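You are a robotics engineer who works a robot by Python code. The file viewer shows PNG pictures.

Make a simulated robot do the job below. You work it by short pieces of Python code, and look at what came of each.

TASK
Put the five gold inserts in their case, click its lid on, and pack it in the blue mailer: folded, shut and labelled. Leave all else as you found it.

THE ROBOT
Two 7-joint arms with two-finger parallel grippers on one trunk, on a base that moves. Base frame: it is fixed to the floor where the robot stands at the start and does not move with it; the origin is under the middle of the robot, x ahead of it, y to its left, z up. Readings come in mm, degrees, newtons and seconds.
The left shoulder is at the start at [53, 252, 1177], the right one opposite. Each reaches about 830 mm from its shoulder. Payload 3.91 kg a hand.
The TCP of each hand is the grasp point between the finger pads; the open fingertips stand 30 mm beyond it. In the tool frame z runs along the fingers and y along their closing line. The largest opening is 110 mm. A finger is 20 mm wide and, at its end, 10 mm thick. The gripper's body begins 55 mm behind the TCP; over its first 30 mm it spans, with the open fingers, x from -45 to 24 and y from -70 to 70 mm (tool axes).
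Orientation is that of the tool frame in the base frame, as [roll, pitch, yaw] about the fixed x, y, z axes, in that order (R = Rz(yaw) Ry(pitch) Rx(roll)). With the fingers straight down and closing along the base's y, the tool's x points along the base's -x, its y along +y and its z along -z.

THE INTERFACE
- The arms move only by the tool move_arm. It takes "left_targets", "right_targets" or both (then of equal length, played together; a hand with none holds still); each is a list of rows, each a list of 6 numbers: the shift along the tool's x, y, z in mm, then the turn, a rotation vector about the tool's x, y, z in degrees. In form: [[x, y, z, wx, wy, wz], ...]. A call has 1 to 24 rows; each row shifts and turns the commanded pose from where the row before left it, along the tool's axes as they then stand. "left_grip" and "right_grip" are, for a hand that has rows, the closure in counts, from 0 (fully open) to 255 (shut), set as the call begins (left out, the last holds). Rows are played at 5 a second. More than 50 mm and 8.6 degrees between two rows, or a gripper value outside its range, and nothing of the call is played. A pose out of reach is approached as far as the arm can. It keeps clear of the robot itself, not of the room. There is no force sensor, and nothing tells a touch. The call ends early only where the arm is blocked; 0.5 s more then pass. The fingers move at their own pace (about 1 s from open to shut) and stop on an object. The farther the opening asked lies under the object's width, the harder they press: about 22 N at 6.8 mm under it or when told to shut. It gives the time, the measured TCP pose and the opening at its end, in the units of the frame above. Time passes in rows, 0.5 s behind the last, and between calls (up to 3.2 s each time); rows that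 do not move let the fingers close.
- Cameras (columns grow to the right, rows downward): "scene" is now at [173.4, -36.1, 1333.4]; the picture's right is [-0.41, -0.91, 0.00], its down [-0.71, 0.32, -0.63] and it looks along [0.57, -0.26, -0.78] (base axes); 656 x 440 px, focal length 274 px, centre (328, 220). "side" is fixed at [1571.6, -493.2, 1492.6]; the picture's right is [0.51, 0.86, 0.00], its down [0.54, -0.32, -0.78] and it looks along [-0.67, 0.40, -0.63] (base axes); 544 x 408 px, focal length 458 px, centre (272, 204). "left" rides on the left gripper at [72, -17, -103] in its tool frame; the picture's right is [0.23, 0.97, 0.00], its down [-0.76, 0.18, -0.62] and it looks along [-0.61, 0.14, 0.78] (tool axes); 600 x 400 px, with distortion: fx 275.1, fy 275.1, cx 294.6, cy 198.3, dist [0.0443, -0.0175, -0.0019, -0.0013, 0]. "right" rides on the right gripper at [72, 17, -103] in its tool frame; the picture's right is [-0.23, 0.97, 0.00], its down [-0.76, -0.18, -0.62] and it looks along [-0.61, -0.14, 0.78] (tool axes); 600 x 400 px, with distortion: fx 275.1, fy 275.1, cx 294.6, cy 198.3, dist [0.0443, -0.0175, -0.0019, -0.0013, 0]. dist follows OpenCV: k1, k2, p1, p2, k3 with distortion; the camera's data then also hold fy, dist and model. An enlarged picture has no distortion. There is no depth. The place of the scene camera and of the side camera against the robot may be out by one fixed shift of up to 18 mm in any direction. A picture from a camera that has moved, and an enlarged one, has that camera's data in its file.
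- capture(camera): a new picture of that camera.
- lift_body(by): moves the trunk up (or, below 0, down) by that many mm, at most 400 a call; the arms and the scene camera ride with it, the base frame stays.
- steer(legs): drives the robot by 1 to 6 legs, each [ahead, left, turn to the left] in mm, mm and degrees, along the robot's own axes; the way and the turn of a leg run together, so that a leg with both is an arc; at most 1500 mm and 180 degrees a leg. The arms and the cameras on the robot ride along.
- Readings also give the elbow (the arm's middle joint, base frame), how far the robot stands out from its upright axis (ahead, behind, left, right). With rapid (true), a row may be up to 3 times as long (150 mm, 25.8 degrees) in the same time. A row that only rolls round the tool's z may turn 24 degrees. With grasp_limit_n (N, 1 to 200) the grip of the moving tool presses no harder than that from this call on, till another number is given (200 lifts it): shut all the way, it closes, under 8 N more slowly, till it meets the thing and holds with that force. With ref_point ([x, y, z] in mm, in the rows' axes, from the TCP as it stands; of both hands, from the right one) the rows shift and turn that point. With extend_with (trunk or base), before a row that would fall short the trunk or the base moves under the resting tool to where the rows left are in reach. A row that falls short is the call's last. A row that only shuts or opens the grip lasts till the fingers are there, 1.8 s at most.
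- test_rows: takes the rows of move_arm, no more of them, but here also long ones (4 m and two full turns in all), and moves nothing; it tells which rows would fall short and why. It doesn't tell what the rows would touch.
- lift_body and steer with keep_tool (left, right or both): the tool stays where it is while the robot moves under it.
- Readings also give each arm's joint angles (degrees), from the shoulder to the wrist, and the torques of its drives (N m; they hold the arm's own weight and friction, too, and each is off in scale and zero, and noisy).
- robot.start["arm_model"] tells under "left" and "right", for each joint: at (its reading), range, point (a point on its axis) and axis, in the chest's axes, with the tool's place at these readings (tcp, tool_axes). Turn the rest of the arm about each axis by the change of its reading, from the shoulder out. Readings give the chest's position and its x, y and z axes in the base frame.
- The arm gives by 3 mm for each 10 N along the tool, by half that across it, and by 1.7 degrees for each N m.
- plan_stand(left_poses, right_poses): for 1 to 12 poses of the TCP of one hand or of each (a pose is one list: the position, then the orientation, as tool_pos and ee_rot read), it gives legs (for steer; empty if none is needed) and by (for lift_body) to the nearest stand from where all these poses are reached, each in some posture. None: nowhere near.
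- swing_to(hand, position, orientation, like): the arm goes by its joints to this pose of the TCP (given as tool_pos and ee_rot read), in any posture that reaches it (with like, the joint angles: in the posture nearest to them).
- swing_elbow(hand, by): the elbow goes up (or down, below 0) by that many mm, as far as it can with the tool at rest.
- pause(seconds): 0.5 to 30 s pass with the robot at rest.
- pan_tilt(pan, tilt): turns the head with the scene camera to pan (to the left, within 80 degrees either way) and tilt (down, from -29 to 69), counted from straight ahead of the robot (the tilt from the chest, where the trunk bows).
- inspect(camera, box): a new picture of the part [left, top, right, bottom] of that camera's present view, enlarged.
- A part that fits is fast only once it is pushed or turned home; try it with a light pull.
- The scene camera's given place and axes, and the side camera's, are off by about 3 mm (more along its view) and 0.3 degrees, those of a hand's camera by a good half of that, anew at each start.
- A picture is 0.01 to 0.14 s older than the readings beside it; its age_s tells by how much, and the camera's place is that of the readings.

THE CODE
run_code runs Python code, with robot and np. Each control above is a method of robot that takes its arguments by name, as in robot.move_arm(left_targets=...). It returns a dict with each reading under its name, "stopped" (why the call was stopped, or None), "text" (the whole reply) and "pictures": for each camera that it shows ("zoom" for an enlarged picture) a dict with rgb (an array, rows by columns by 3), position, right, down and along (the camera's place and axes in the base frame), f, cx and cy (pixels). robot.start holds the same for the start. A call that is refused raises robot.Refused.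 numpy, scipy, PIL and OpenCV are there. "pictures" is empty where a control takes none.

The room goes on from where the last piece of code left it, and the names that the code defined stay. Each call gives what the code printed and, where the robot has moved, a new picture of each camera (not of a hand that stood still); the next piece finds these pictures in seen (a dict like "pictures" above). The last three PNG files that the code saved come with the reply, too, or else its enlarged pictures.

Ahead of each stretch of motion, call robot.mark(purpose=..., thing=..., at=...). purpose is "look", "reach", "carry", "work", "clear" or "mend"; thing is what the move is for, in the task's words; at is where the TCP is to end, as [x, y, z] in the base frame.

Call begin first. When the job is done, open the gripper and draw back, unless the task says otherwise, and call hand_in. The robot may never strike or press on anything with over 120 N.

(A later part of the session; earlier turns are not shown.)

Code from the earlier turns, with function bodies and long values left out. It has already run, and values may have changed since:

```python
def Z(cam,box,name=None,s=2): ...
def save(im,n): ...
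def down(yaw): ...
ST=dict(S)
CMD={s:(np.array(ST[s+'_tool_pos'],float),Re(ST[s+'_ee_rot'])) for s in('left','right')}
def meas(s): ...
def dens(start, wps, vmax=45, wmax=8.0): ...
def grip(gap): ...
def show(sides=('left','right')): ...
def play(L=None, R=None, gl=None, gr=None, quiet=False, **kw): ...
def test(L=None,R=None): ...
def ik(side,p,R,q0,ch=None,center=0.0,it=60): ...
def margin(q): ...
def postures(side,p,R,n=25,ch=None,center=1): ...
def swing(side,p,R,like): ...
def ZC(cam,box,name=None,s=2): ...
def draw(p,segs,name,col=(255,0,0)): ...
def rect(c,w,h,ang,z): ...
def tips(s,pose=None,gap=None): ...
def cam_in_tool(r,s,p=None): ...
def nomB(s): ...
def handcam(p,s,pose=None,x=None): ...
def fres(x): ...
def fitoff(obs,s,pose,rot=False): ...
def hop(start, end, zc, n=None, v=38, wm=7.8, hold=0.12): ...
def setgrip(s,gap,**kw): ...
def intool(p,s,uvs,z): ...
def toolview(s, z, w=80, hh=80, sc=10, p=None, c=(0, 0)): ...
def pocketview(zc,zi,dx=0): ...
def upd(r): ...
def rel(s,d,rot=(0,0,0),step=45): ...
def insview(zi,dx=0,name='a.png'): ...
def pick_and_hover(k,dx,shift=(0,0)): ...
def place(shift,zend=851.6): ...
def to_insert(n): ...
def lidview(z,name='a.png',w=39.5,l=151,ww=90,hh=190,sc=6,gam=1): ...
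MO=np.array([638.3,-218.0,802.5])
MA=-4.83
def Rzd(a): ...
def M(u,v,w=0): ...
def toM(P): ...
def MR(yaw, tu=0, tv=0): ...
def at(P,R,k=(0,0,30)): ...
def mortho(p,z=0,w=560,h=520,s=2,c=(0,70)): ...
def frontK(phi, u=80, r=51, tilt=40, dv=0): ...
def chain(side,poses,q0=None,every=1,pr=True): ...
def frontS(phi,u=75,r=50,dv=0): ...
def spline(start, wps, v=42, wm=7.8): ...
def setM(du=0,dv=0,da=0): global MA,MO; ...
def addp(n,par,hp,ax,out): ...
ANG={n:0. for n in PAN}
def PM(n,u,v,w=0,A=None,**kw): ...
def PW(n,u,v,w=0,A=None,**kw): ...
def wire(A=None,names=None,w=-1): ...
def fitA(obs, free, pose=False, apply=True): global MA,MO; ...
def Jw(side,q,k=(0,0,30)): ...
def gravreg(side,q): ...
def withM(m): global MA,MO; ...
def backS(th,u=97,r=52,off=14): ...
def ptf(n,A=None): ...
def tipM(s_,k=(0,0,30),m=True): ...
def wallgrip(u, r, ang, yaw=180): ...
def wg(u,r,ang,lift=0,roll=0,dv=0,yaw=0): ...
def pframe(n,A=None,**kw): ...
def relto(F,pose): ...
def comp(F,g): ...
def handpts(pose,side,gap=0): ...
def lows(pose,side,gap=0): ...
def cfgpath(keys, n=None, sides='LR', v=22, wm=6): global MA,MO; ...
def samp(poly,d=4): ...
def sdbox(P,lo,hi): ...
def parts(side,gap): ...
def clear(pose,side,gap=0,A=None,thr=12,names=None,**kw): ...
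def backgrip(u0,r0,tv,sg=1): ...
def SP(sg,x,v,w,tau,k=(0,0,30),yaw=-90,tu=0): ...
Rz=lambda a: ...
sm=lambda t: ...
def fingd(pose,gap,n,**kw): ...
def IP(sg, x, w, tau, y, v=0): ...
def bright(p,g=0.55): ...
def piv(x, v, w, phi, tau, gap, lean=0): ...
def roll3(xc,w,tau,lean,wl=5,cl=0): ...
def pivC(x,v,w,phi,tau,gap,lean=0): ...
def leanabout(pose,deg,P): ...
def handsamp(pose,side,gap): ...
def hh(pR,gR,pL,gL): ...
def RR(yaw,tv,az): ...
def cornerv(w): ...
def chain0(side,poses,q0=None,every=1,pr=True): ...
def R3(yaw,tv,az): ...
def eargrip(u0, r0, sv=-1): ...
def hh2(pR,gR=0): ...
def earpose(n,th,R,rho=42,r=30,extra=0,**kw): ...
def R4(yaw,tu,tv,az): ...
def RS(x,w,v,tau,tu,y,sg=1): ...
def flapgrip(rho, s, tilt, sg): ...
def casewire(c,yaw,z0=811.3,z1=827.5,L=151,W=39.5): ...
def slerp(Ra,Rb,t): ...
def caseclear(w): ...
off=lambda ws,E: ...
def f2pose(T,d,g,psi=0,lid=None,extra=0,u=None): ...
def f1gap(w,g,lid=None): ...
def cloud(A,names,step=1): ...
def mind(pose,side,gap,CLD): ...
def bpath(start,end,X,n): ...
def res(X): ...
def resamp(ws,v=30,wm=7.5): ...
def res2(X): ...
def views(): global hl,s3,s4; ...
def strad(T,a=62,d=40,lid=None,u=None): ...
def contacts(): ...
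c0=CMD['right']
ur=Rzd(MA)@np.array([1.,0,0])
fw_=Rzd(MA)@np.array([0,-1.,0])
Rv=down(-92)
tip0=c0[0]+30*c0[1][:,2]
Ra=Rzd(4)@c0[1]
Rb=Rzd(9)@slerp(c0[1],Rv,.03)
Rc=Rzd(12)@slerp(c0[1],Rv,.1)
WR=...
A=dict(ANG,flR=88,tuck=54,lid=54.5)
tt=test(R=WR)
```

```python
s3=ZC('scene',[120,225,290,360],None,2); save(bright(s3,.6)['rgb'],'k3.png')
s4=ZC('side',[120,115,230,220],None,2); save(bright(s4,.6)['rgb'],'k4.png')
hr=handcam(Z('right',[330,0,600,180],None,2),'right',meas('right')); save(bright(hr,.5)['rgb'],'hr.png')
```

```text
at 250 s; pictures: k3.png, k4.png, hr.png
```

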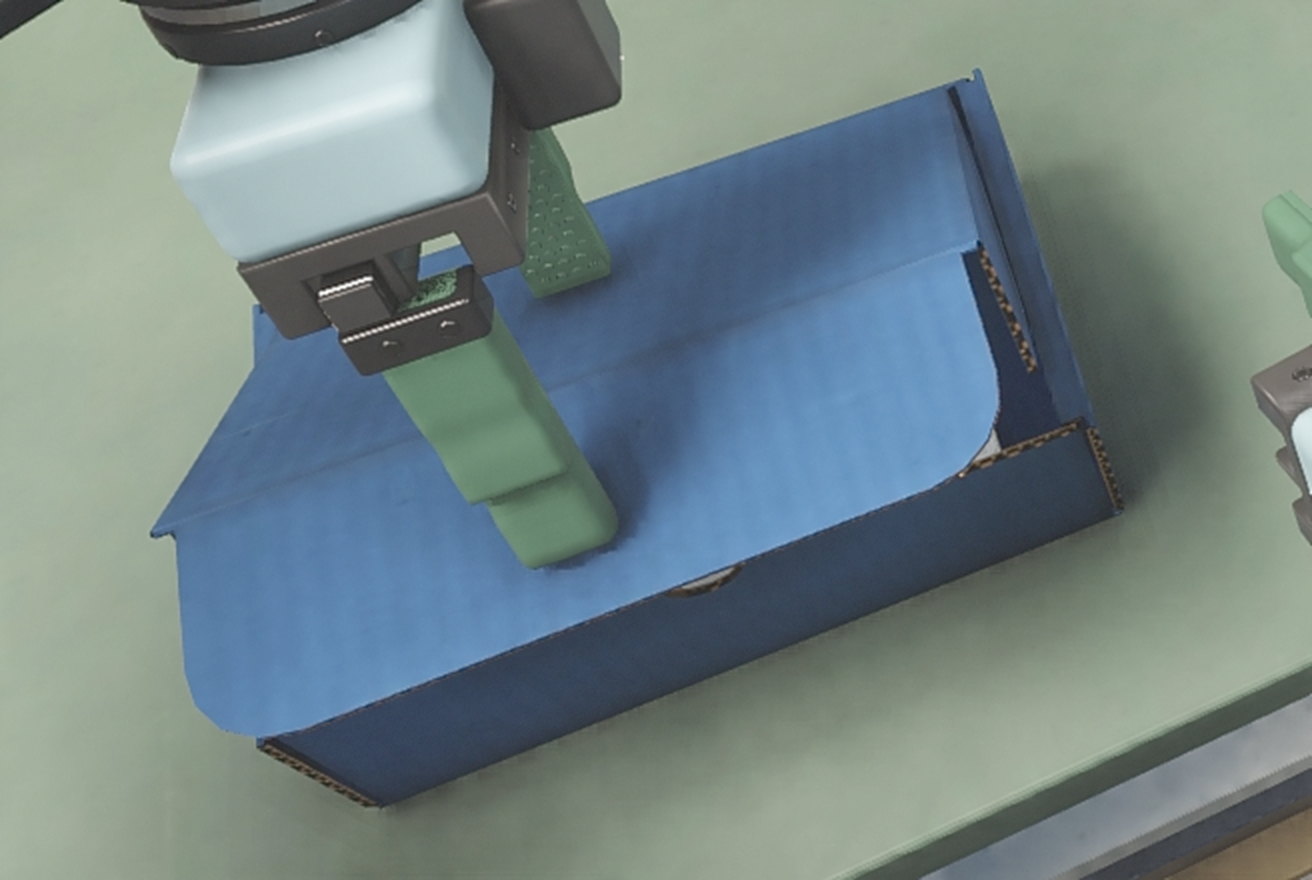

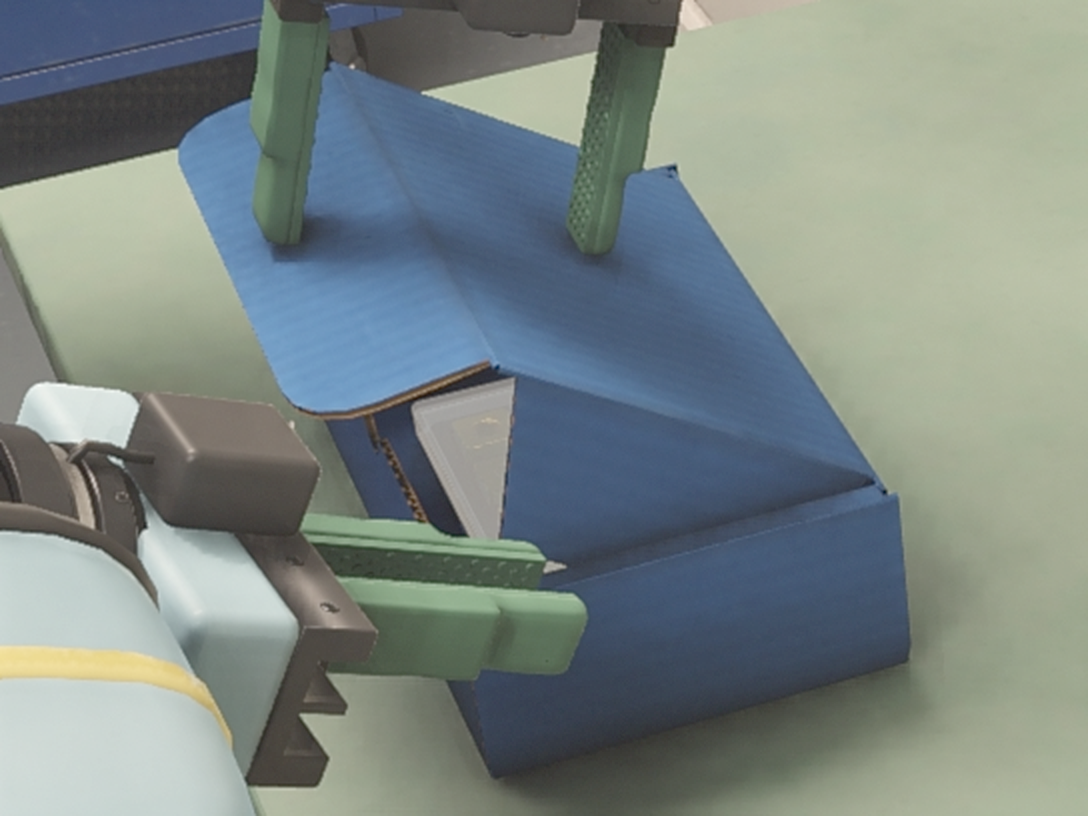

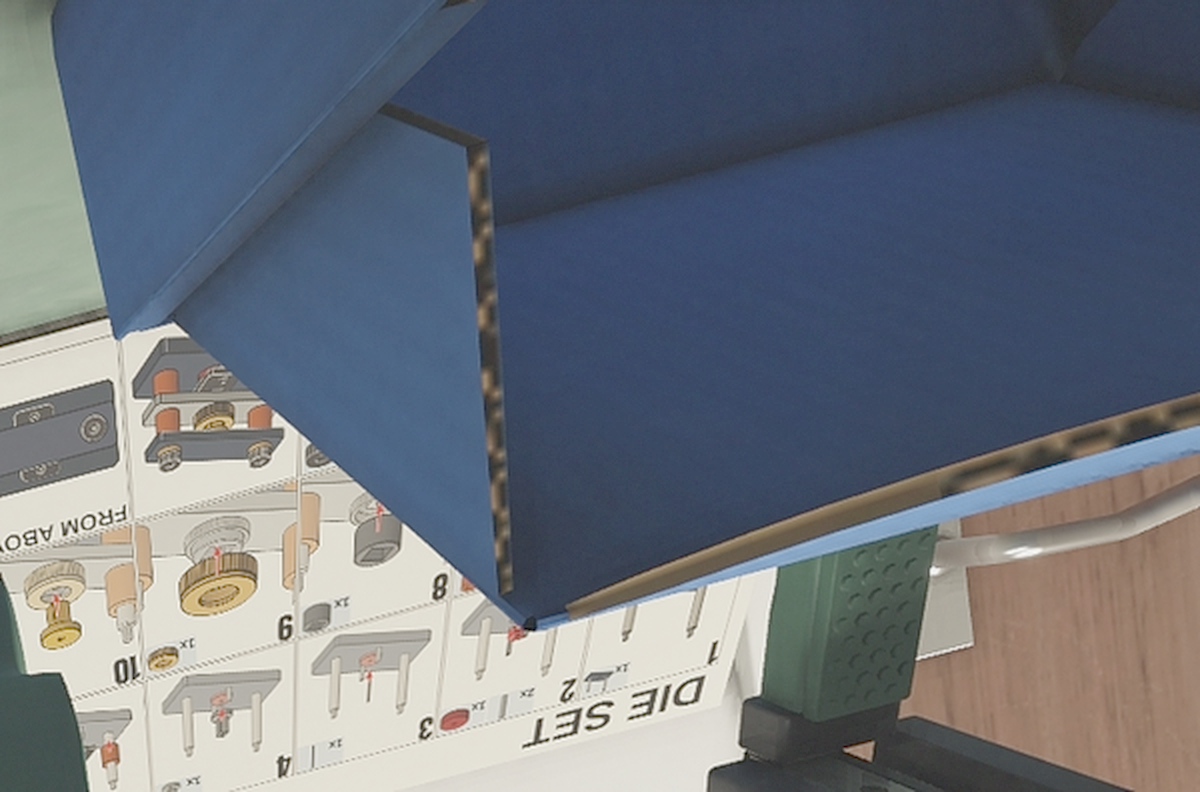

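```python
obs=[(s3,'lid',(-97.8,259,-1.2),(153,533)),(s3,'lid',(97.8,259,-1.2),(979,244)),(s3,'front',(105.3,-129.5,-1.2),(1081,423)),(s3,'outL',(-172,-67.5,-1.2),(261,743)),(s3,'outR',(172,67.5,-1.2),(977,72)),
(s3,'outL',(-107.5,-67.5,-1.2),(378,806)),(s3,'outR',(107.5,-67.5,-1.2),(1121,510)),
(s4,'lid',(97.8,259,-1.2),(496,367)),(s4,'outR',(172,67.5,-1.2),(897,494)),(s4,'outR',(107.5,67.5,-1.2),(909,659)),(s4,'outR',(107.5,-67.5,-1.2),(496,777)),
(hr,'lid',(97.8,259,-1.2),(530,625)),(hr,'flR',(150.5,233,-1.2),(478,146)),(hr,'flR',(97.8,251.5,-1.2),(505,592))]
fitA(obs,['lid','flR'],pose=True); print(MO,MA)
for T in (38,42,46):
    ANG['tuck']=T; contacts()
ANG['tuck']=42; views()
```

```text
{'lid': 58.5, 'flR': 92.5} pose [ 0.9  6.4 -0.2] res [-0.2 -0.3 -0.2  0.1 -1.7  0.7 -0.4 -0.4 -1.2 -0.4  0.4  0.5 -0.6  2.3  1.8  1.2 -0.9 -0.8 -0.3 -0.1 -2.6 -0.4 -2.4 -0.7 -0.1 -0.4 -3.5  0.1]
[ 645.  -206.4  802.5] -5.650071468932849
gap 87.2 f2 d,pen [34.4  0.6] f1 -a,pen [-56.5  -1.4]
gap 87.2 f2 d,pen [34.2 -1.8] f1 -a,pen [-56.5  -1.4]
gap 87.2 f2 d,pen [33.9 -4.2] f1 -a,pen [-56.5  -1.4]
at 250 s; pictures: k4.png, hl.png, k3.png
```

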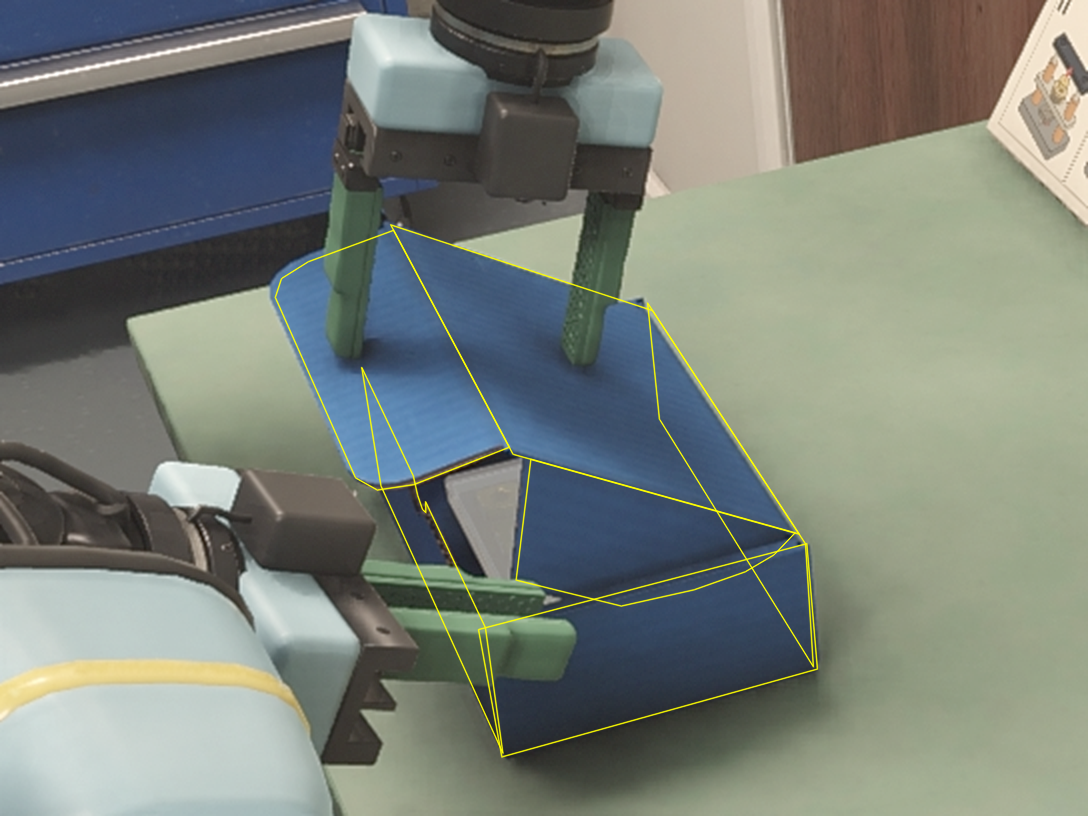

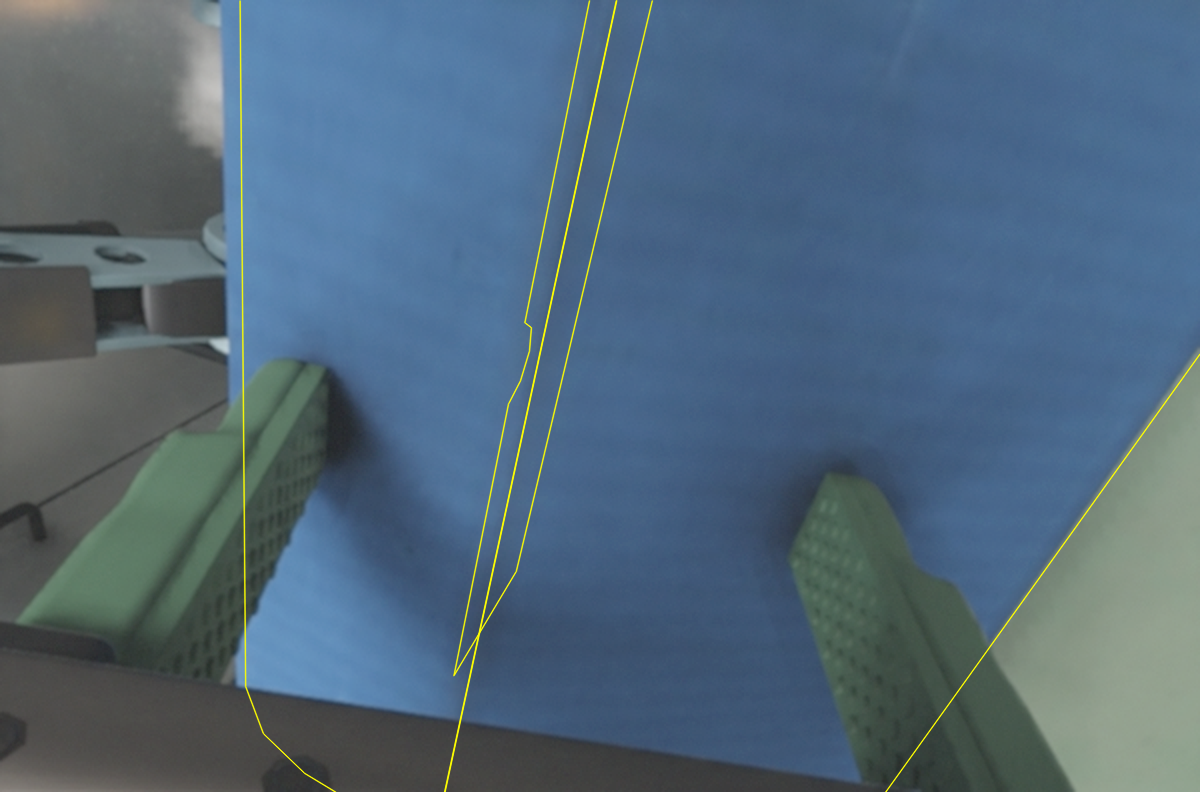

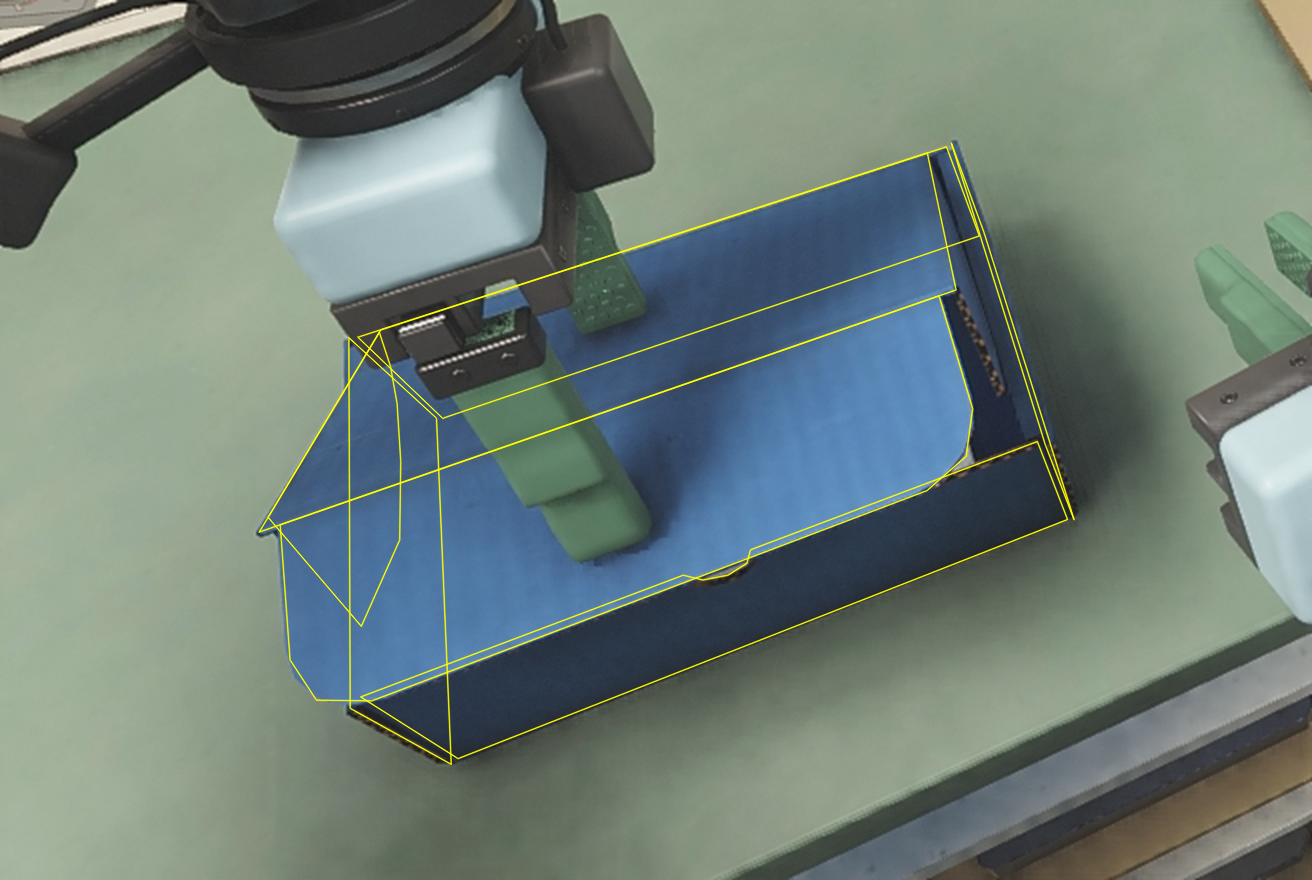

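```python
ANG['tuck']=39; ANG['flR']=90; ANG['flL']=90
U0=float(toM(meas('left')[0]+30*meas('left')[1][:,2])[0]); print('U0',U0)
def f2p(T,d,g,psi,lid=None):
    A=dict(ANG,tuck=T)
    if lid is not None: A['lid']=lid
    return at(PW('tuck',U0,259+d,-2.4,A),MR(180,psi,0),(0,-g/2,30))
Lseq=[(meas('left'),87,39,58.5),(f2p(65,35,87,-6),87,65,58.5),(f2p(90,35,87,0),87,90,58.5),(f2p(108,35,66,2),66,108,58.5),(f2p(108,35,66,12,lid=72),66,108,72)]
for tv in (25,30,35,40):
  for wt in (42,48):
    BS=at(M(U0+2,67.6+1.4+10+1.5,wt),MR(0,0,tv))
    print(tv,wt,[hh(BS,0,w,g) for w,g,T,l in Lseq],clear(BS,'right',0,thr=14,names=['lid','back','outR','strR','flR']))
for w,g,T,l in Lseq: print(np.round(toM(w[0])),clear(w,'left',g,A=dict(ANG,tuck=T,lid=l),thr=14,names=['lid','front']))
```

```text
U0 -8.930586667754564
25 42 [('bump', 6.0), ('body', 7.2), ('body', 7.1), ('body', 6.3), ('body', 7.5)] {'tip+:lid': 1.5, 'tip-:lid': 11.5, 'sh+:lid': -0.4, 'sh-:lid': 11.8, 'body:lid': 7.5, 'tip+:back': 1.4, 'tip-:back': 11.4, 'sh+:back': 1.8, 'sh-:back': 11.8}
25 48 [('bump', 5.1), ('body', 6.2), ('body', 6.6), ('body', 7.4), ('body', 6.4)] {'tip+:lid': 1.5, 'tip-:lid': 11.5, 'sh+:lid': 4.5, 'body:lid': 12.5, 'tip+:back': 1.4, 'tip-:back': 11.4, 'sh+:back': 7.8}
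30 42 [('bump', 8.4), ('body', 14.0), ('body', 14.5), ('body', 14.0), ('body', 14.0)] {'tip+:lid': 1.5, 'tip-:lid': 11.5, 'sh+:lid': -1.1, 'sh-:lid': 11.6, 'body:lid': 3.6, 'tip+:back': 1.4, 'tip-:back': 11.4, 'sh+:back': -0.2, 'sh-:back': 11.5}
30 48 [('bump', 6.8), ('body', 13.7), ('body', 13.7), ('body', 14.0), ('body', 13.7)] {'tip+:lid': 1.5, 'tip-:lid': 11.5, 'sh+:lid': 3.3, 'sh-:lid': 13.2, 'body:lid': 8.4, 'tip+:back': 1.4, 'tip-:back': 11.4, 'sh+:back': 5.8, 'sh-:back': 13.2}
35 42 [('bump', 16.2), ('body', 21.1), ('body', 21.3), ('body', 21.6), ('body', 21.1)] {'tip+:lid': 1.5, 'tip-:lid': 11.5, 'sh+:lid': -1.6, 'sh-:lid': 11.5, 'body:lid': -1.1, 'tip+:back': 1.4, 'tip-:back': 11.4, 'sh+:back': -1.4, 'sh-:back': 11.4}
35 48 [('bump', 13.3), ('body', 21.2), ('body', 21.1), ('body', 21.1), ('body', 21.2)] {'tip+:lid': 1.5, 'tip-:lid': 11.5, 'sh+:lid': 1.3, 'sh-:lid': 12.4, 'body:lid': 3.4, 'tip+:back': 1.4, 'tip-:back': 11.4, 'sh+:back': 3.7, 'sh-:back': 12.3}
40 42 [('bump', 26.0), ('body', 28.3), ('body', 28.3), ('body', 28.3), ('body', 28.3)] {'tip+:lid': 1.5, 'tip-:lid': 11.5, 'sh+:lid': -3.4, 'sh-:lid': 11.5, 'body:lid': -4.3, 'tip+:back': 1.4, 'tip-:back': 11.4, 'sh+:back': -3.2, 'sh-:back': 11.4}
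40 48 [('bump', 22.3), ('body', 28.5), ('body', 28.6), ('body', 28.3), ('body', 28.5)] {'tip+:lid': 1.5, 'tip-:lid': 11.5, 'sh+:lid': 0.1, 'sh-:lid': 11.8, 'body:lid': -1.1, 'tip+:back': 1.4, 'tip-:back': 11.4, 'sh+:back': 1.5, 'sh-:back': 11.7}
[ -9. -25. 145.] {'tip+:lid': 1.4}
[ -9. -25. 139.] {'tip+:lid': 6.2}
[ -9. -18. 133.] {'tip+:lid': 10.4}
[ -9. -20. 129.] {'tip+:lid': 2.6, 'tip-:lid': 10.8, 'sh-:lid': 10.3}
[ -9. -31. 105.] {'tip+:lid': -0.7, 'tip-:lid': 9.0, 'sh-:lid': 8.2, 'tip-:front': 4.3}
at 250 s; pictures: none, as the robot has not moved
```

```python
SHR=ik('right',CMD['right'][0],CMD['right'][1],np.array(ST['right_joint angles'],float),center=0,it=30)[2][1]; print(SHR)
CB=cloud(ANG,['lid','back','outR','strR','flR'])
def bstop(yaw,tu,tv,wt,gapv=1.5):
    R=MR(yaw,tu,tv); Rm=Rzd(-MA)@R
    pts=np.array([[x,y,z] for x in(-10,10) for y in(-10,10) for z in(30,10)])-[0,0,30]
    q=pts@Rm.T; i=np.argmin(q[:,1]); sel=q[q[:,1]<q[i,1]+1.0]; c=sel.mean(0)
    return at(M(U0-c[0],69.0+gapv-q[i,1],wt-c[2]),R)
out=[]
for tv in (25,30,35,40,45):
  for tu in (-8,-12,-16,-20):
    for yaw in (-10,0,10):
        B=bstop(yaw,tu,tv,50); h=min(hh(B,0,w,g)[1] for w,g,T,l in Lseq[:4:3]); cl=clear(B,'right',0,thr=40,names=['lid','back','outR','strR','flR'])
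        cb=min([v for k,v in cl.items() if not k.startswith(('tip','sh'))]+[40]); cs=min([v for k,v in cl.items() if k.startswith('sh')]+[40])
        out.append((min(h,cb),tv,tu,yaw,h,cb,cs,round(np.linalg.norm(B[0]-190*B[1][:,2]-SHR))))
for o in sorted(out,reverse=True)[:22]: print(o)
```

```text
[ 937.3 -658.6 1176.1]
(31.9, 30, -20, 10, 37.3, 31.9, 9.7, 642)
(29.2, 45, -20, -10, 29.2, 32.7, 11.2, 638)
(28.8, 35, -20, 0, 28.8, 33.1, 8.9, 639)
(27.7, 45, -16, -10, 27.7, 27.7, 10.2, 623)
(27.2, 40, -20, 0, 36.9, 27.2, 7.5, 637)
(27.0, 30, -16, 10, 35.2, 27.0, 7.9, 627)
(26.8, 25, -20, 10, 26.8, 38.1, 10.8, 646)
(26.4, 35, -16, 0, 26.4, 27.8, 7.6, 624)
(25.4, 25, -16, 10, 25.4, 33.1, 9.2, 631)
(25.3, 35, -20, 10, 45.3, 25.3, 9.0, 640)
(24.0, 25, -12, 10, 24.0, 27.9, 7.8, 617)
(22.4, 45, -12, -10, 25.8, 22.4, 9.3, 608)
(22.4, 35, -12, 0, 24.7, 22.4, 6.6, 609)
(22.1, 40, -16, 0, 34.7, 22.1, 5.9, 622)
(21.9, 30, -12, 10, 28.3, 21.9, 6.2, 612)
(20.9, 45, -20, 0, 45.0, 20.9, 6.4, 636)
(20.4, 35, -16, 10, 38.9, 20.4, 7.1, 625)
(19.4, 40, -20, -10, 19.4, 37.9, 12.6, 640)
(18.7, 40, -16, -10, 18.7, 32.7, 11.8, 624)
(18.6, 30, -20, 0, 18.6, 38.5, 10.4, 643)
(18.5, 40, -20, 10, 49.3, 18.5, 8.4, 638)
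(18.2, 30, -16, 0, 18.2, 33.2, 9.4, 628)
at 250 s; pictures: none, as the robot has not moved
```

```python
BS=bstop(0,-12,35,47,0.5); zb=BS[1][:,2]; vb=Rzd(MA)@np.array([0,1.,0])
c0=CMD['right']
preB=(BS[0]-zb*28+vb*9,BS[1])
WB=spline(c0,[(M(205,-30,140),slerp(c0[1],BS[1],.25)),(M(190,70,135),slerp(c0[1],BS[1],.65)),(M(85,112,130),slerp(c0[1],BS[1],.97)),preB],v=40)
WB+=dens(WB[-1],[(BS[0]+vb*5,BS[1],16),(BS[0],BS[1],5)])
for i,w in enumerate(WB): print(i,np.round(toM(w[0])),clear(w,'right',0,thr=16),hh(w,0,meas('left'),87))
chain0('right',WB,every=3); print(test(R=WB))
```

```text
0 [195. -64. 131.] {} ('body', 135.0)
1 [198. -46. 134.] {} ('body', 139.0)
2 [200. -27. 136.] {} ('body', 139.4)
3 [200.  -8. 138.] {} ('body', 138.5)
4 [199.  12. 138.] {} ('body', 138.1)
5 [195.  32. 137.] {} ('body', 138.1)
6 [187.  51. 136.] {} ('body', 136.6)
7 [174.  68. 135.] {} ('body', 130.7)
8 [155.  82. 133.] {} ('body', 119.2)
9 [129.  94. 132.] {} ('body', 102.3)
10 [ 94. 102. 125.] {} ('body', 79.3)
11 [ 57. 104. 111.] {} ('bump', 57.3)
12 [ 22. 100.  92.] {'tip+:back': 15.3, 'tip+:lid': 15.4} ('body', 30.8)
13 [15. 95. 81.] {'tip+:back': 10.3, 'tip+:lid': 10.4} ('body', 30.8)
14 [ 7. 91. 69.] {'tip+:back': 5.7, 'tip-:back': 15.4, 'sh+:back': 7.0, 'tip+:lid': 7.7, 'sh+:lid': 7.0} ('body', 25.2)
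15 [ 7. 86. 69.] {'tip+:back': 0.7, 'tip-:back': 10.4, 'sh+:back': 3.6, 'tip+:lid': 2.8, 'tip-:lid': 12.7, 'sh+:lid': 3.4} ('body', 24.5)
0 [ 85.  47. -98. 142.  -3. -81.  89.] 0.0 elbow [1175. -457. 1057.] wrist [ 868. -449. 1030.]
3 [ 101.   55. -102.  131.   24.  -45.   65.] 0.0 elbow [1207. -467. 1127.] wrist [ 926. -359. 1057.]
6 [ 127.   41. -128.  108.   91.  -15.    5.] 0.0 elbow [1159. -413. 1225.] wrist [ 949. -246. 1073.]
9 [ 112.   29. -106.   79.  126.  -46.  -46.] 0.0 elbow [1094. -364. 1166.] wrist [ 902. -137. 1082.]
12 [ 105.    3. -102.   46.  131.  -64.  -63.] 0.0 elbow [ 952. -329. 1124.] wrist [ 787.  -80. 1046.]
15 [ 103.    2. -103.   48.  130.  -60.  -61.] 0.0 elbow [ 946. -331. 1112.] wrist [ 770.  -93. 1024.]
every row is in reach
at 250 s; pictures: scene, side
```

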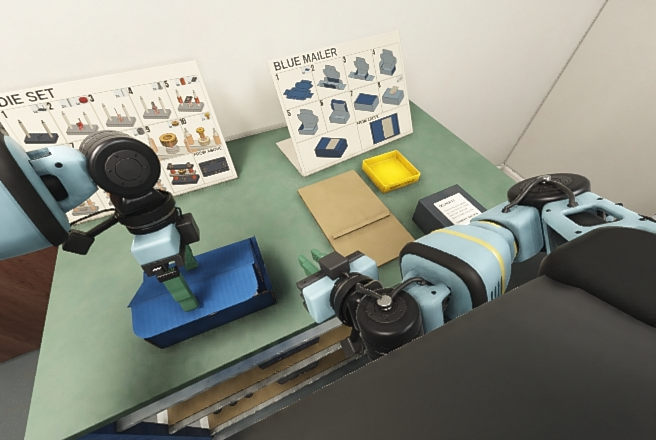

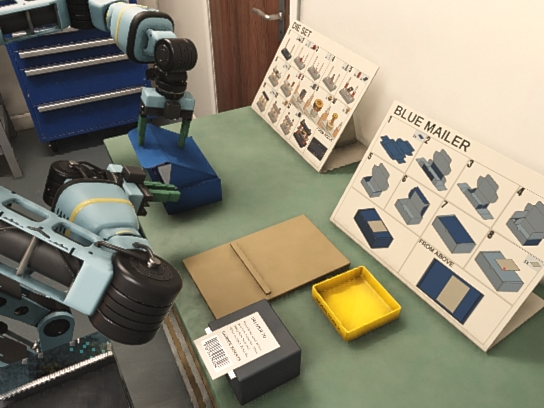

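```python
WB=spline(c0,[(M(192,-30,140),MR(-68,36,0)),(M(180,65,135),MR(-28,4,12)),(M(80,112,130),MR(-2,-11,31)),preB],v=40)
WB+=dens(WB[-1],[(BS[0]+vb*5,BS[1],16),(BS[0],BS[1],5)])
bad=[(i,clear(w,'right',0,thr=14),hh(w,0,meas('left'),87)) for i,w in enumerate(WB)]
print(len(WB),[b for b in bad if b[1] or b[2][1]<30])
chain0('right',WB,every=3); tt=test(R=WB); print(tt)
if 'every row' in tt and min(b[2][1] for b in bad)>18 and not any(b[1] for b in bad[:-4]):
    robot.mark(purpose='reach',thing='back wall of the blue mailer',at=[float(x) for x in BS[0]])
    r=play(R=WB,gr=0)
    views(); show(['left']); contacts(); print(clear(meas('right'),'right',0,thr=8))
```

```text
19 [(16, {'tip+:back': 10.3, 'tip+:lid': 10.4}, ('body', 30.8)), (17, {'tip+:back': 5.7, 'sh+:back': 7.0, 'tip+:lid': 7.7, 'sh+:lid': 7.0}, ('body', 25.2)), (18, {'tip+:back': 0.7, 'tip-:back': 10.4, 'sh+:back': 3.6, 'tip+:lid': 2.8, 'tip-:lid': 12.7, 'sh+:lid': 3.4}, ('body', 24.5))]
0 [ 84.  41. -96. 142.   2. -93.  89.] 0.0 elbow [1150. -437. 1046.] wrist [ 842. -449. 1040.]
3 [ 96.  40. -90. 132.  35. -86.  69.] 0.0 elbow [1147. -411. 1096.] wrist [ 841. -368. 1089.]
6 [102.  38. -89. 115.  61. -76.  39.] 0.0 elbow [1140. -397. 1126.] wrist [ 855. -278. 1115.]
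9 [103.  32. -87.  95.  83. -72.   3.] 0.0 elbow [1111. -377. 1130.] wrist [ 866. -190. 1119.]
12 [100.  21. -82.  73.  97. -73. -31.] 0.0 elbow [1054. -352. 1112.] wrist [ 852. -119. 1105.]
15 [ 95.   3. -78.  46. 105. -73. -57.] 0.0 elbow [ 952. -339. 1080.] wrist [ 787.  -80. 1046.]
18 [ 92.   2. -79.  48. 103. -70. -56.] 0.0 elbow [ 946. -343. 1067.] wrist [ 770.  -93. 1024.]
every row is in reach
right pos [ 661.7 -120.5  873.6] rot [167.9  34.7  -5.7] gap 0.2 | err [1.6 1.4 1.8] [-0.1 -0.3  0. ] q [ 92.   3. -78.  48. 102. -71. -55.]
left pos [ 631.9 -230.5  947.9] rot [-163.2   -0.6  174.8] gap 86.9 | err [-0.3  2.8 -1. ] [-0.5  0.7  0.2] q [ 115.   22. -102.   91.  108.  -86.  -24.]
gap 86.9 f2 d,pen [34.  -0.1] f1 -a,pen [-56.2  -1.9]
{'tip+:back': 2.2, 'sh+:back': 6.0, 'tip+:lid': 3.9, 'sh+:lid': 5.9}
at 254 s; pictures: scene, right, side, k4.png, hl.png, k3.png
```

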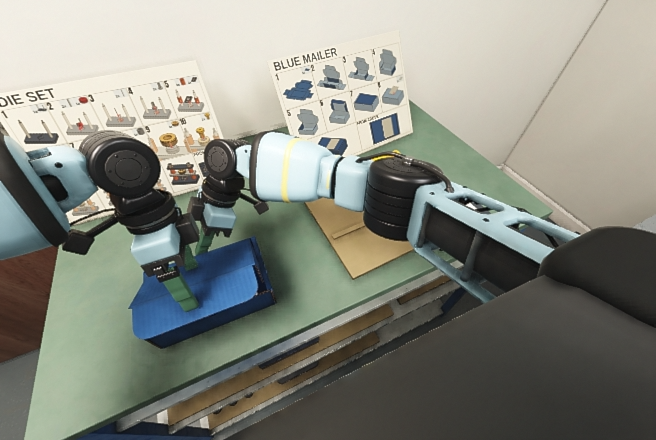

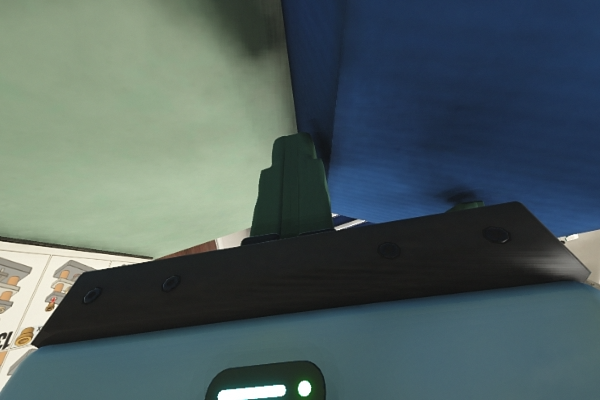

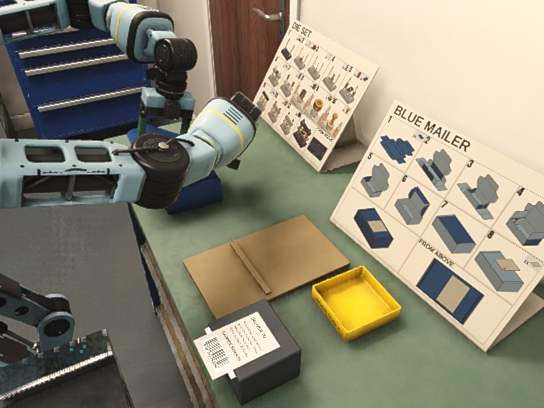

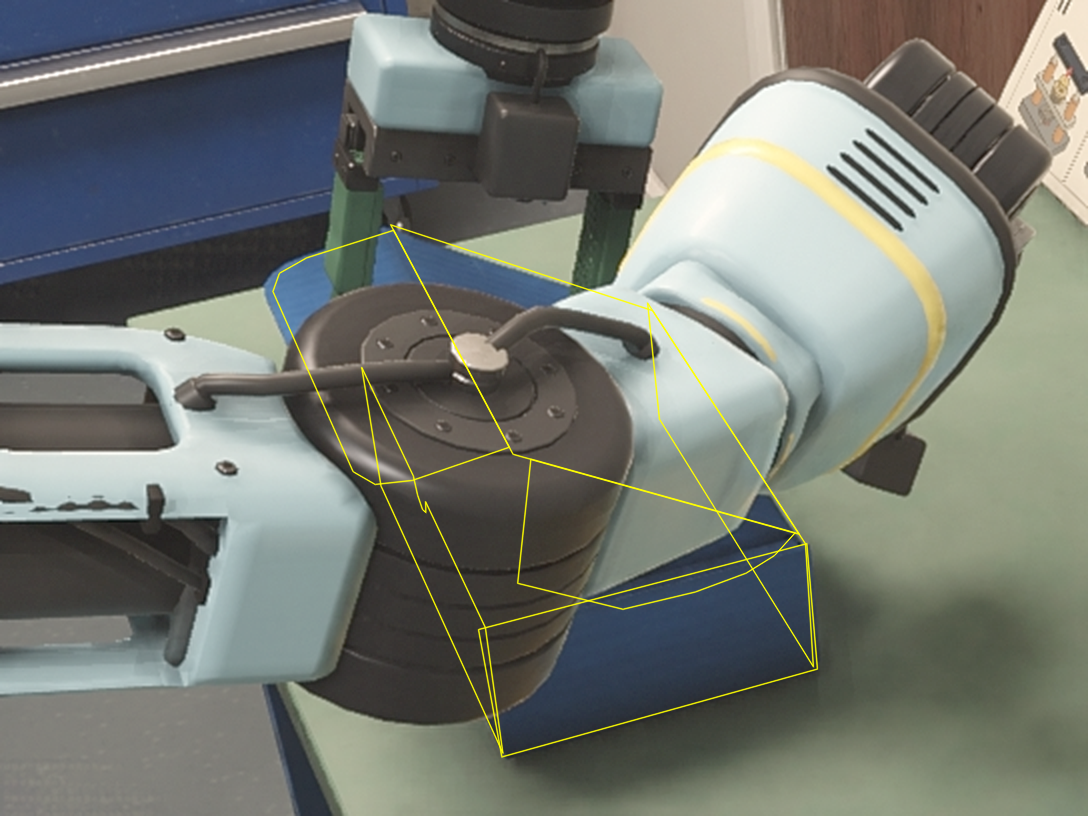

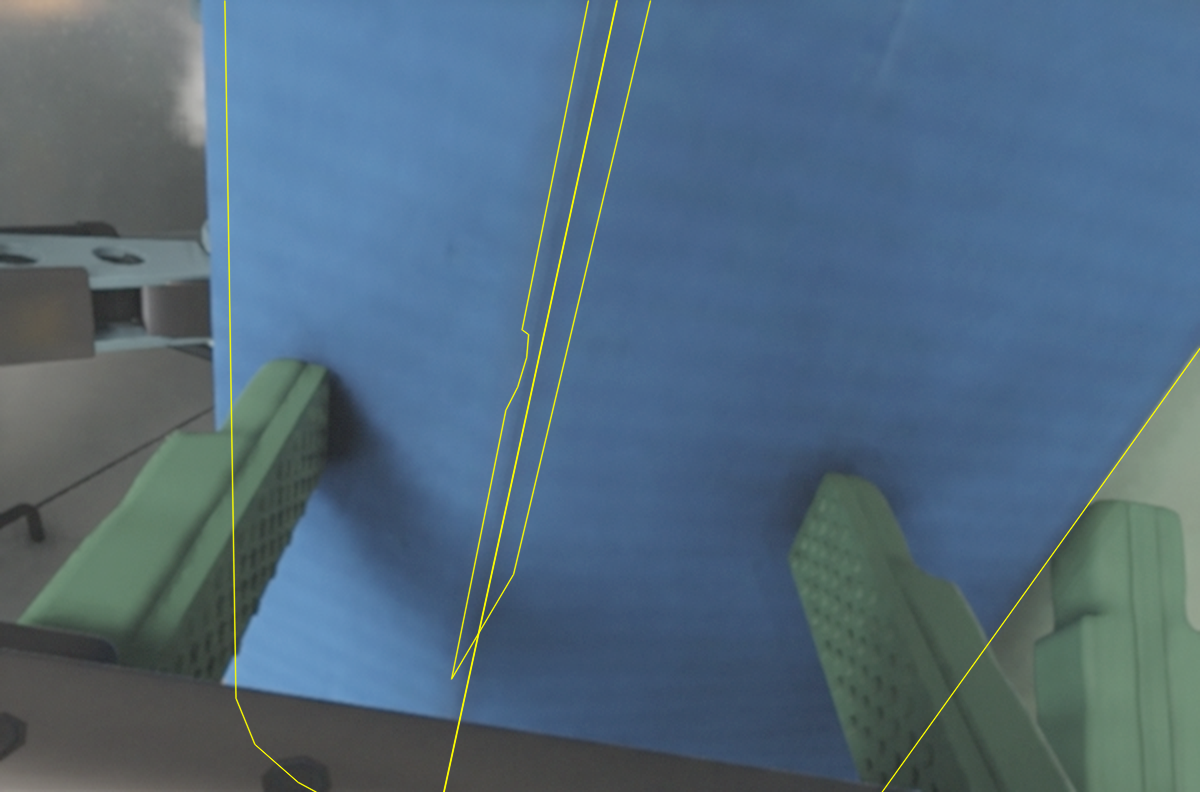

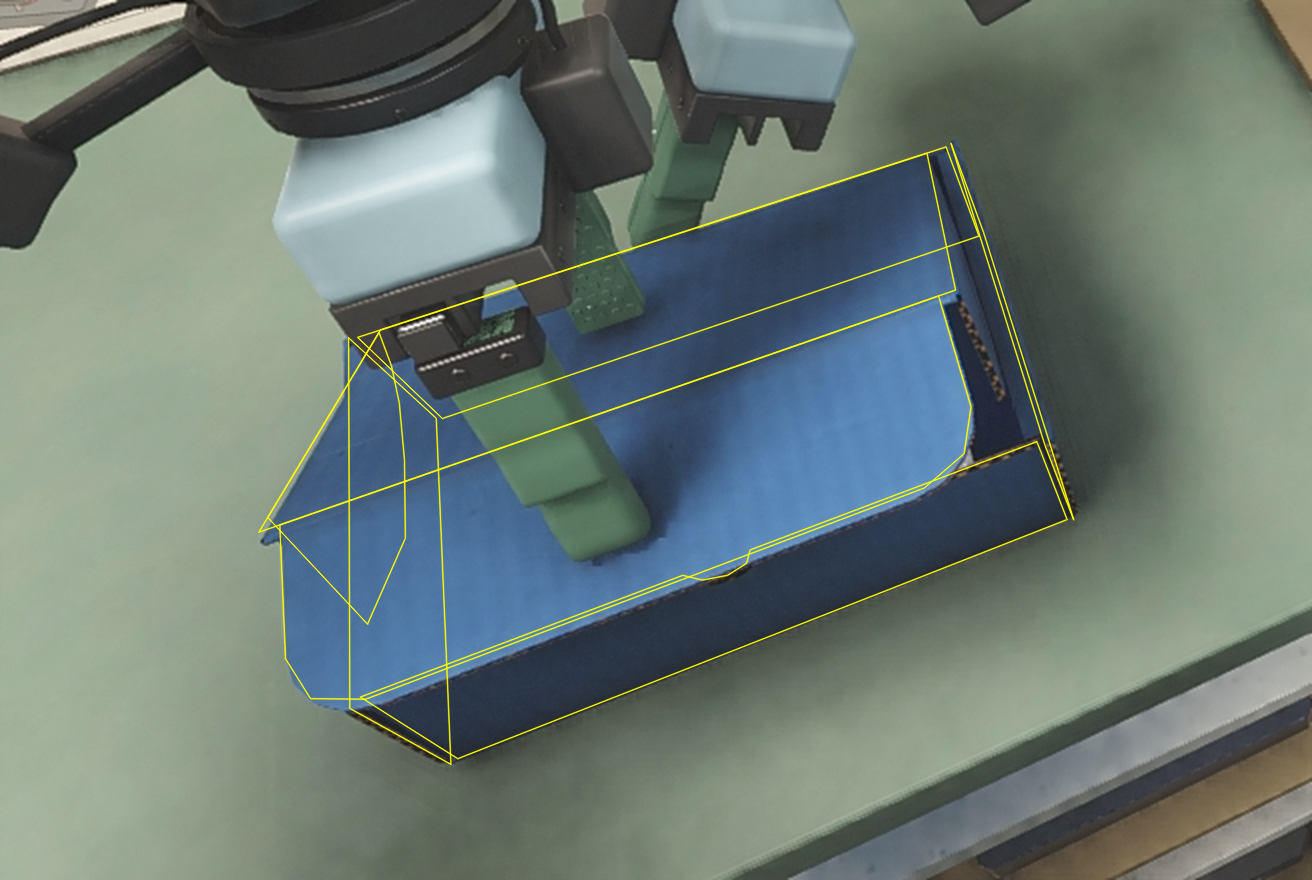

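```python
hr=handcam(Z('right',[250,90,380,190],None,2),'right',meas('right')); draw(bright(hr,.45),wire(names=['back','lid'],w=-2.4),'hr.png',(255,255,0))
ANG['lid']=59.8; ANG['tuck']=33; contacts()
s3=ZC('scene',[100,210,300,370],None,2); draw(bright(s3,.7),wire(names=['front','back','lid','outL','outR','tuck']),'k3.png',(255,255,0))
hl=handcam(Z('left',[100,0,500,260],None,2),'left',meas('left')); draw(bright(hl,.6),wire(names=['lid','tuck']),'hl.png',(255,255,0))
```

```text
gap 86.9 f2 d,pen [32.5  0.3] f1 -a,pen [-56.3  -3.5]
at 254 s; pictures: hr.png, k3.png, hl.png
```

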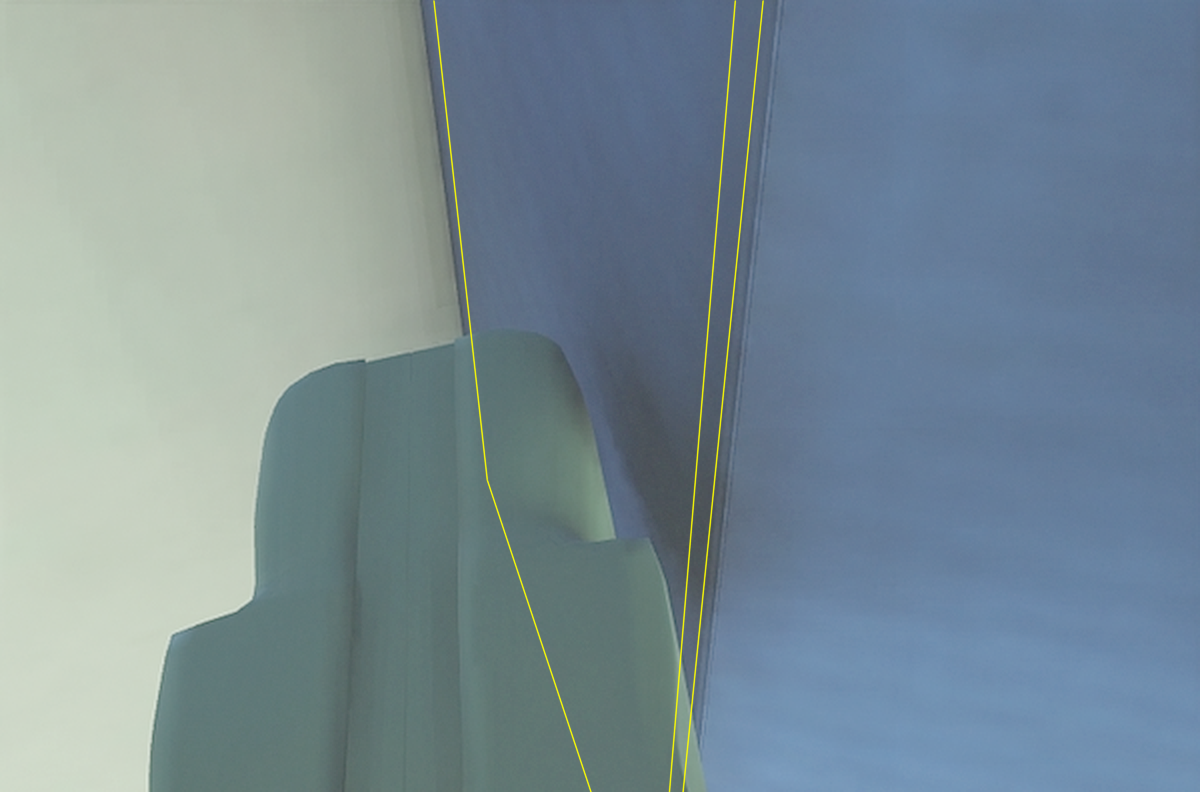

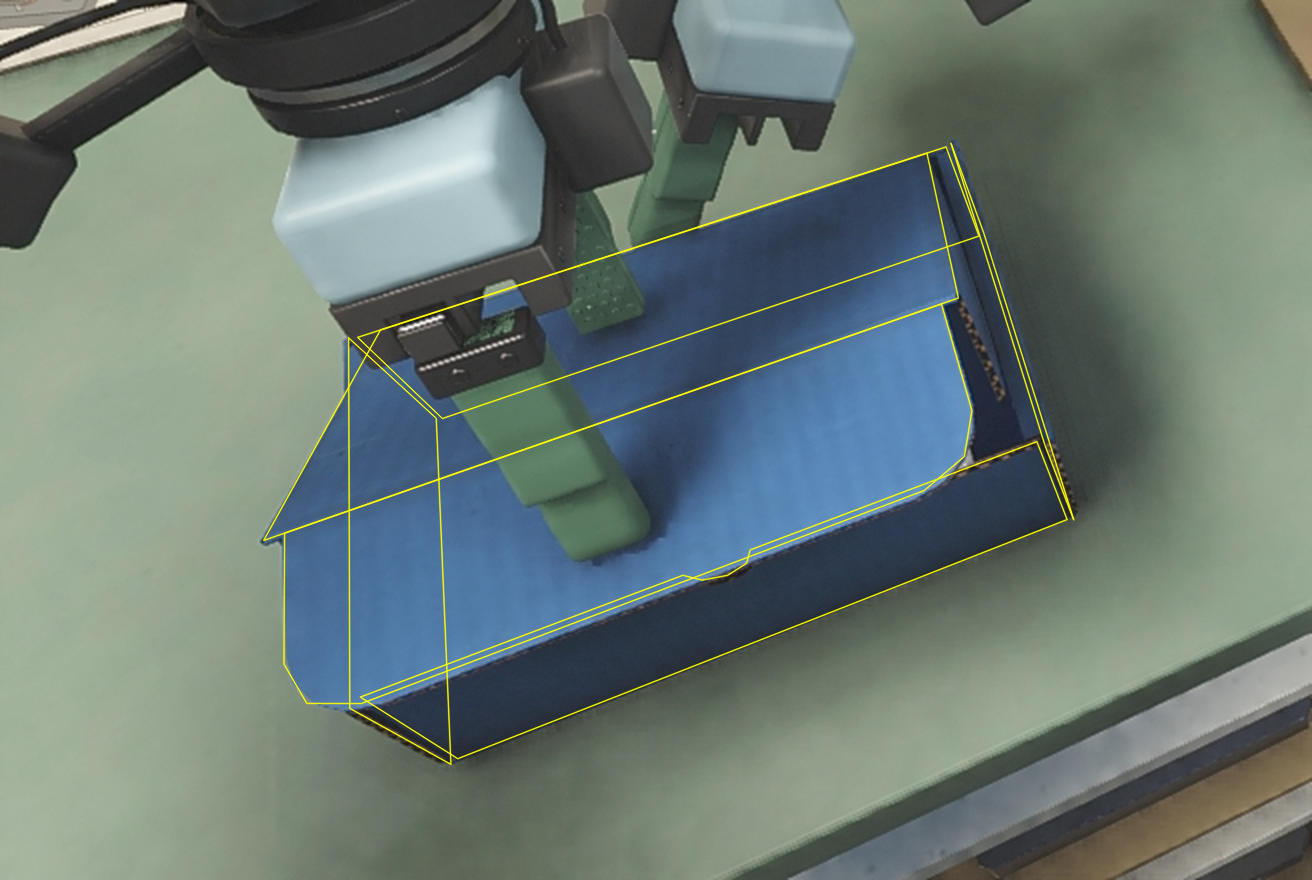

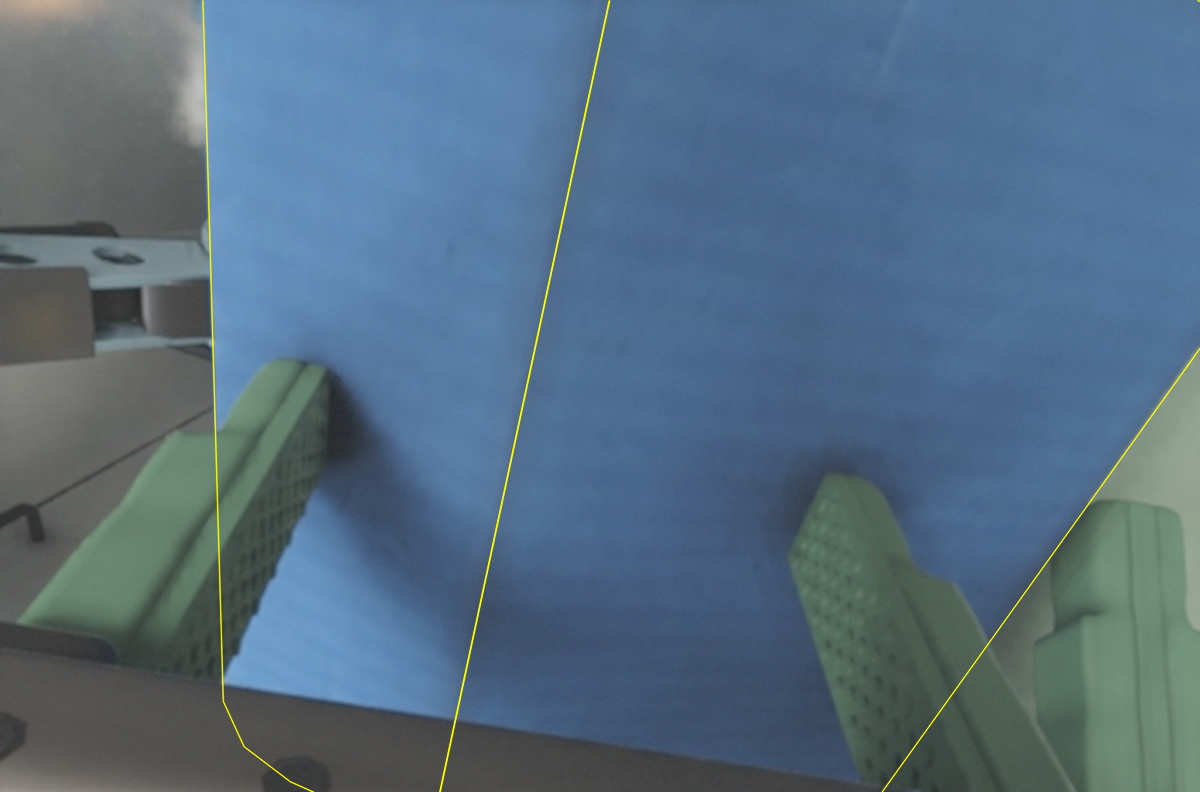

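```python
mL=meas('left'); E0=mL[0]-CMD['left'][0]; print(E0)
G3=86.9
Lr=[CMD['left']]+[(w[0]-E,w[1]) for w,E in ((f2p(45,32.5,G3,-14),np.array([0.5,2.5,0.3])),(f2p(58,32.5,G3,-11),np.array([1,2,1.2])),(f2p(72,32.5,G3,-8),np.array([1,1.5,1.8])))]
cR=CMD['right']; Rr_=[(cR[0]-vb*k,cR[1]) for k in (4.5,5.5,6.3,7)]
print([np.round(toM(w[0]),1) for w in Lr],[hh(a,0,b,G3) for a,b in zip(Rr_,Lr)])
robot.mark(purpose='work',thing='front tuck of the mailer lid',at=[float(x) for x in Lr[-1][0]])
r=play(L=Lr,R=Rr_)
ANG['tuck']=70; contacts()
def views2():
    global s3,hl,hr
    hr=handcam(Z('right',[250,0,600,230],None,2),'right',meas('right')); draw(bright(hr,.5),wire(names=['back','lid','tuck'],w=-2.4),'hr.png',(255,255,0))
    hl=handcam(Z('left',[100,0,500,260],None,2),'left',meas('left')); draw(bright(hl,.6),wire(names=['lid','tuck','front']),'hl.png',(255,255,0))
    s3=ZC('scene',[100,210,300,370],None,2); draw(bright(s3,.7),wire(names=['front','back','lid','outL','outR','tuck']),'k3.png',(255,255,0))
views2()
```

```text
[-0.3  2.8 -1. ]
[array([-10.1, -28.1, 146.4]), array([ -9.2, -28.1, 141.1]), array([ -9.7, -26.4, 135.7]), array([ -9.8, -23. , 130.8])] [('body', 25.6), ('body', 24.2), ('body', 24.6), ('body', 24.3)]
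left pos [ 635.  -229.1  932.1] rot [-170.6   -0.5  174.1] gap 88.2 | err [ 2.  -0.8 -1.2] [-1.3  0.6 -0.2] q [ 115.   23. -103.   96.  100.  -81.  -20.]
right pos [ 662.7 -127.1  874.1] rot [168.4  34.8  -5.8] gap 0.2 | err [3.3 1.8 2.3] [ 0.3 -0.2 -0.4] q [ 92.   4. -78.  52. 102. -70. -54.]
gap 88.2 f2 d,pen [36.3  0.4] f1 -a,pen [-68.5   2.3]
at 255 s; pictures: scene, right, left, side, hr.png, hl.png, k3.png
```

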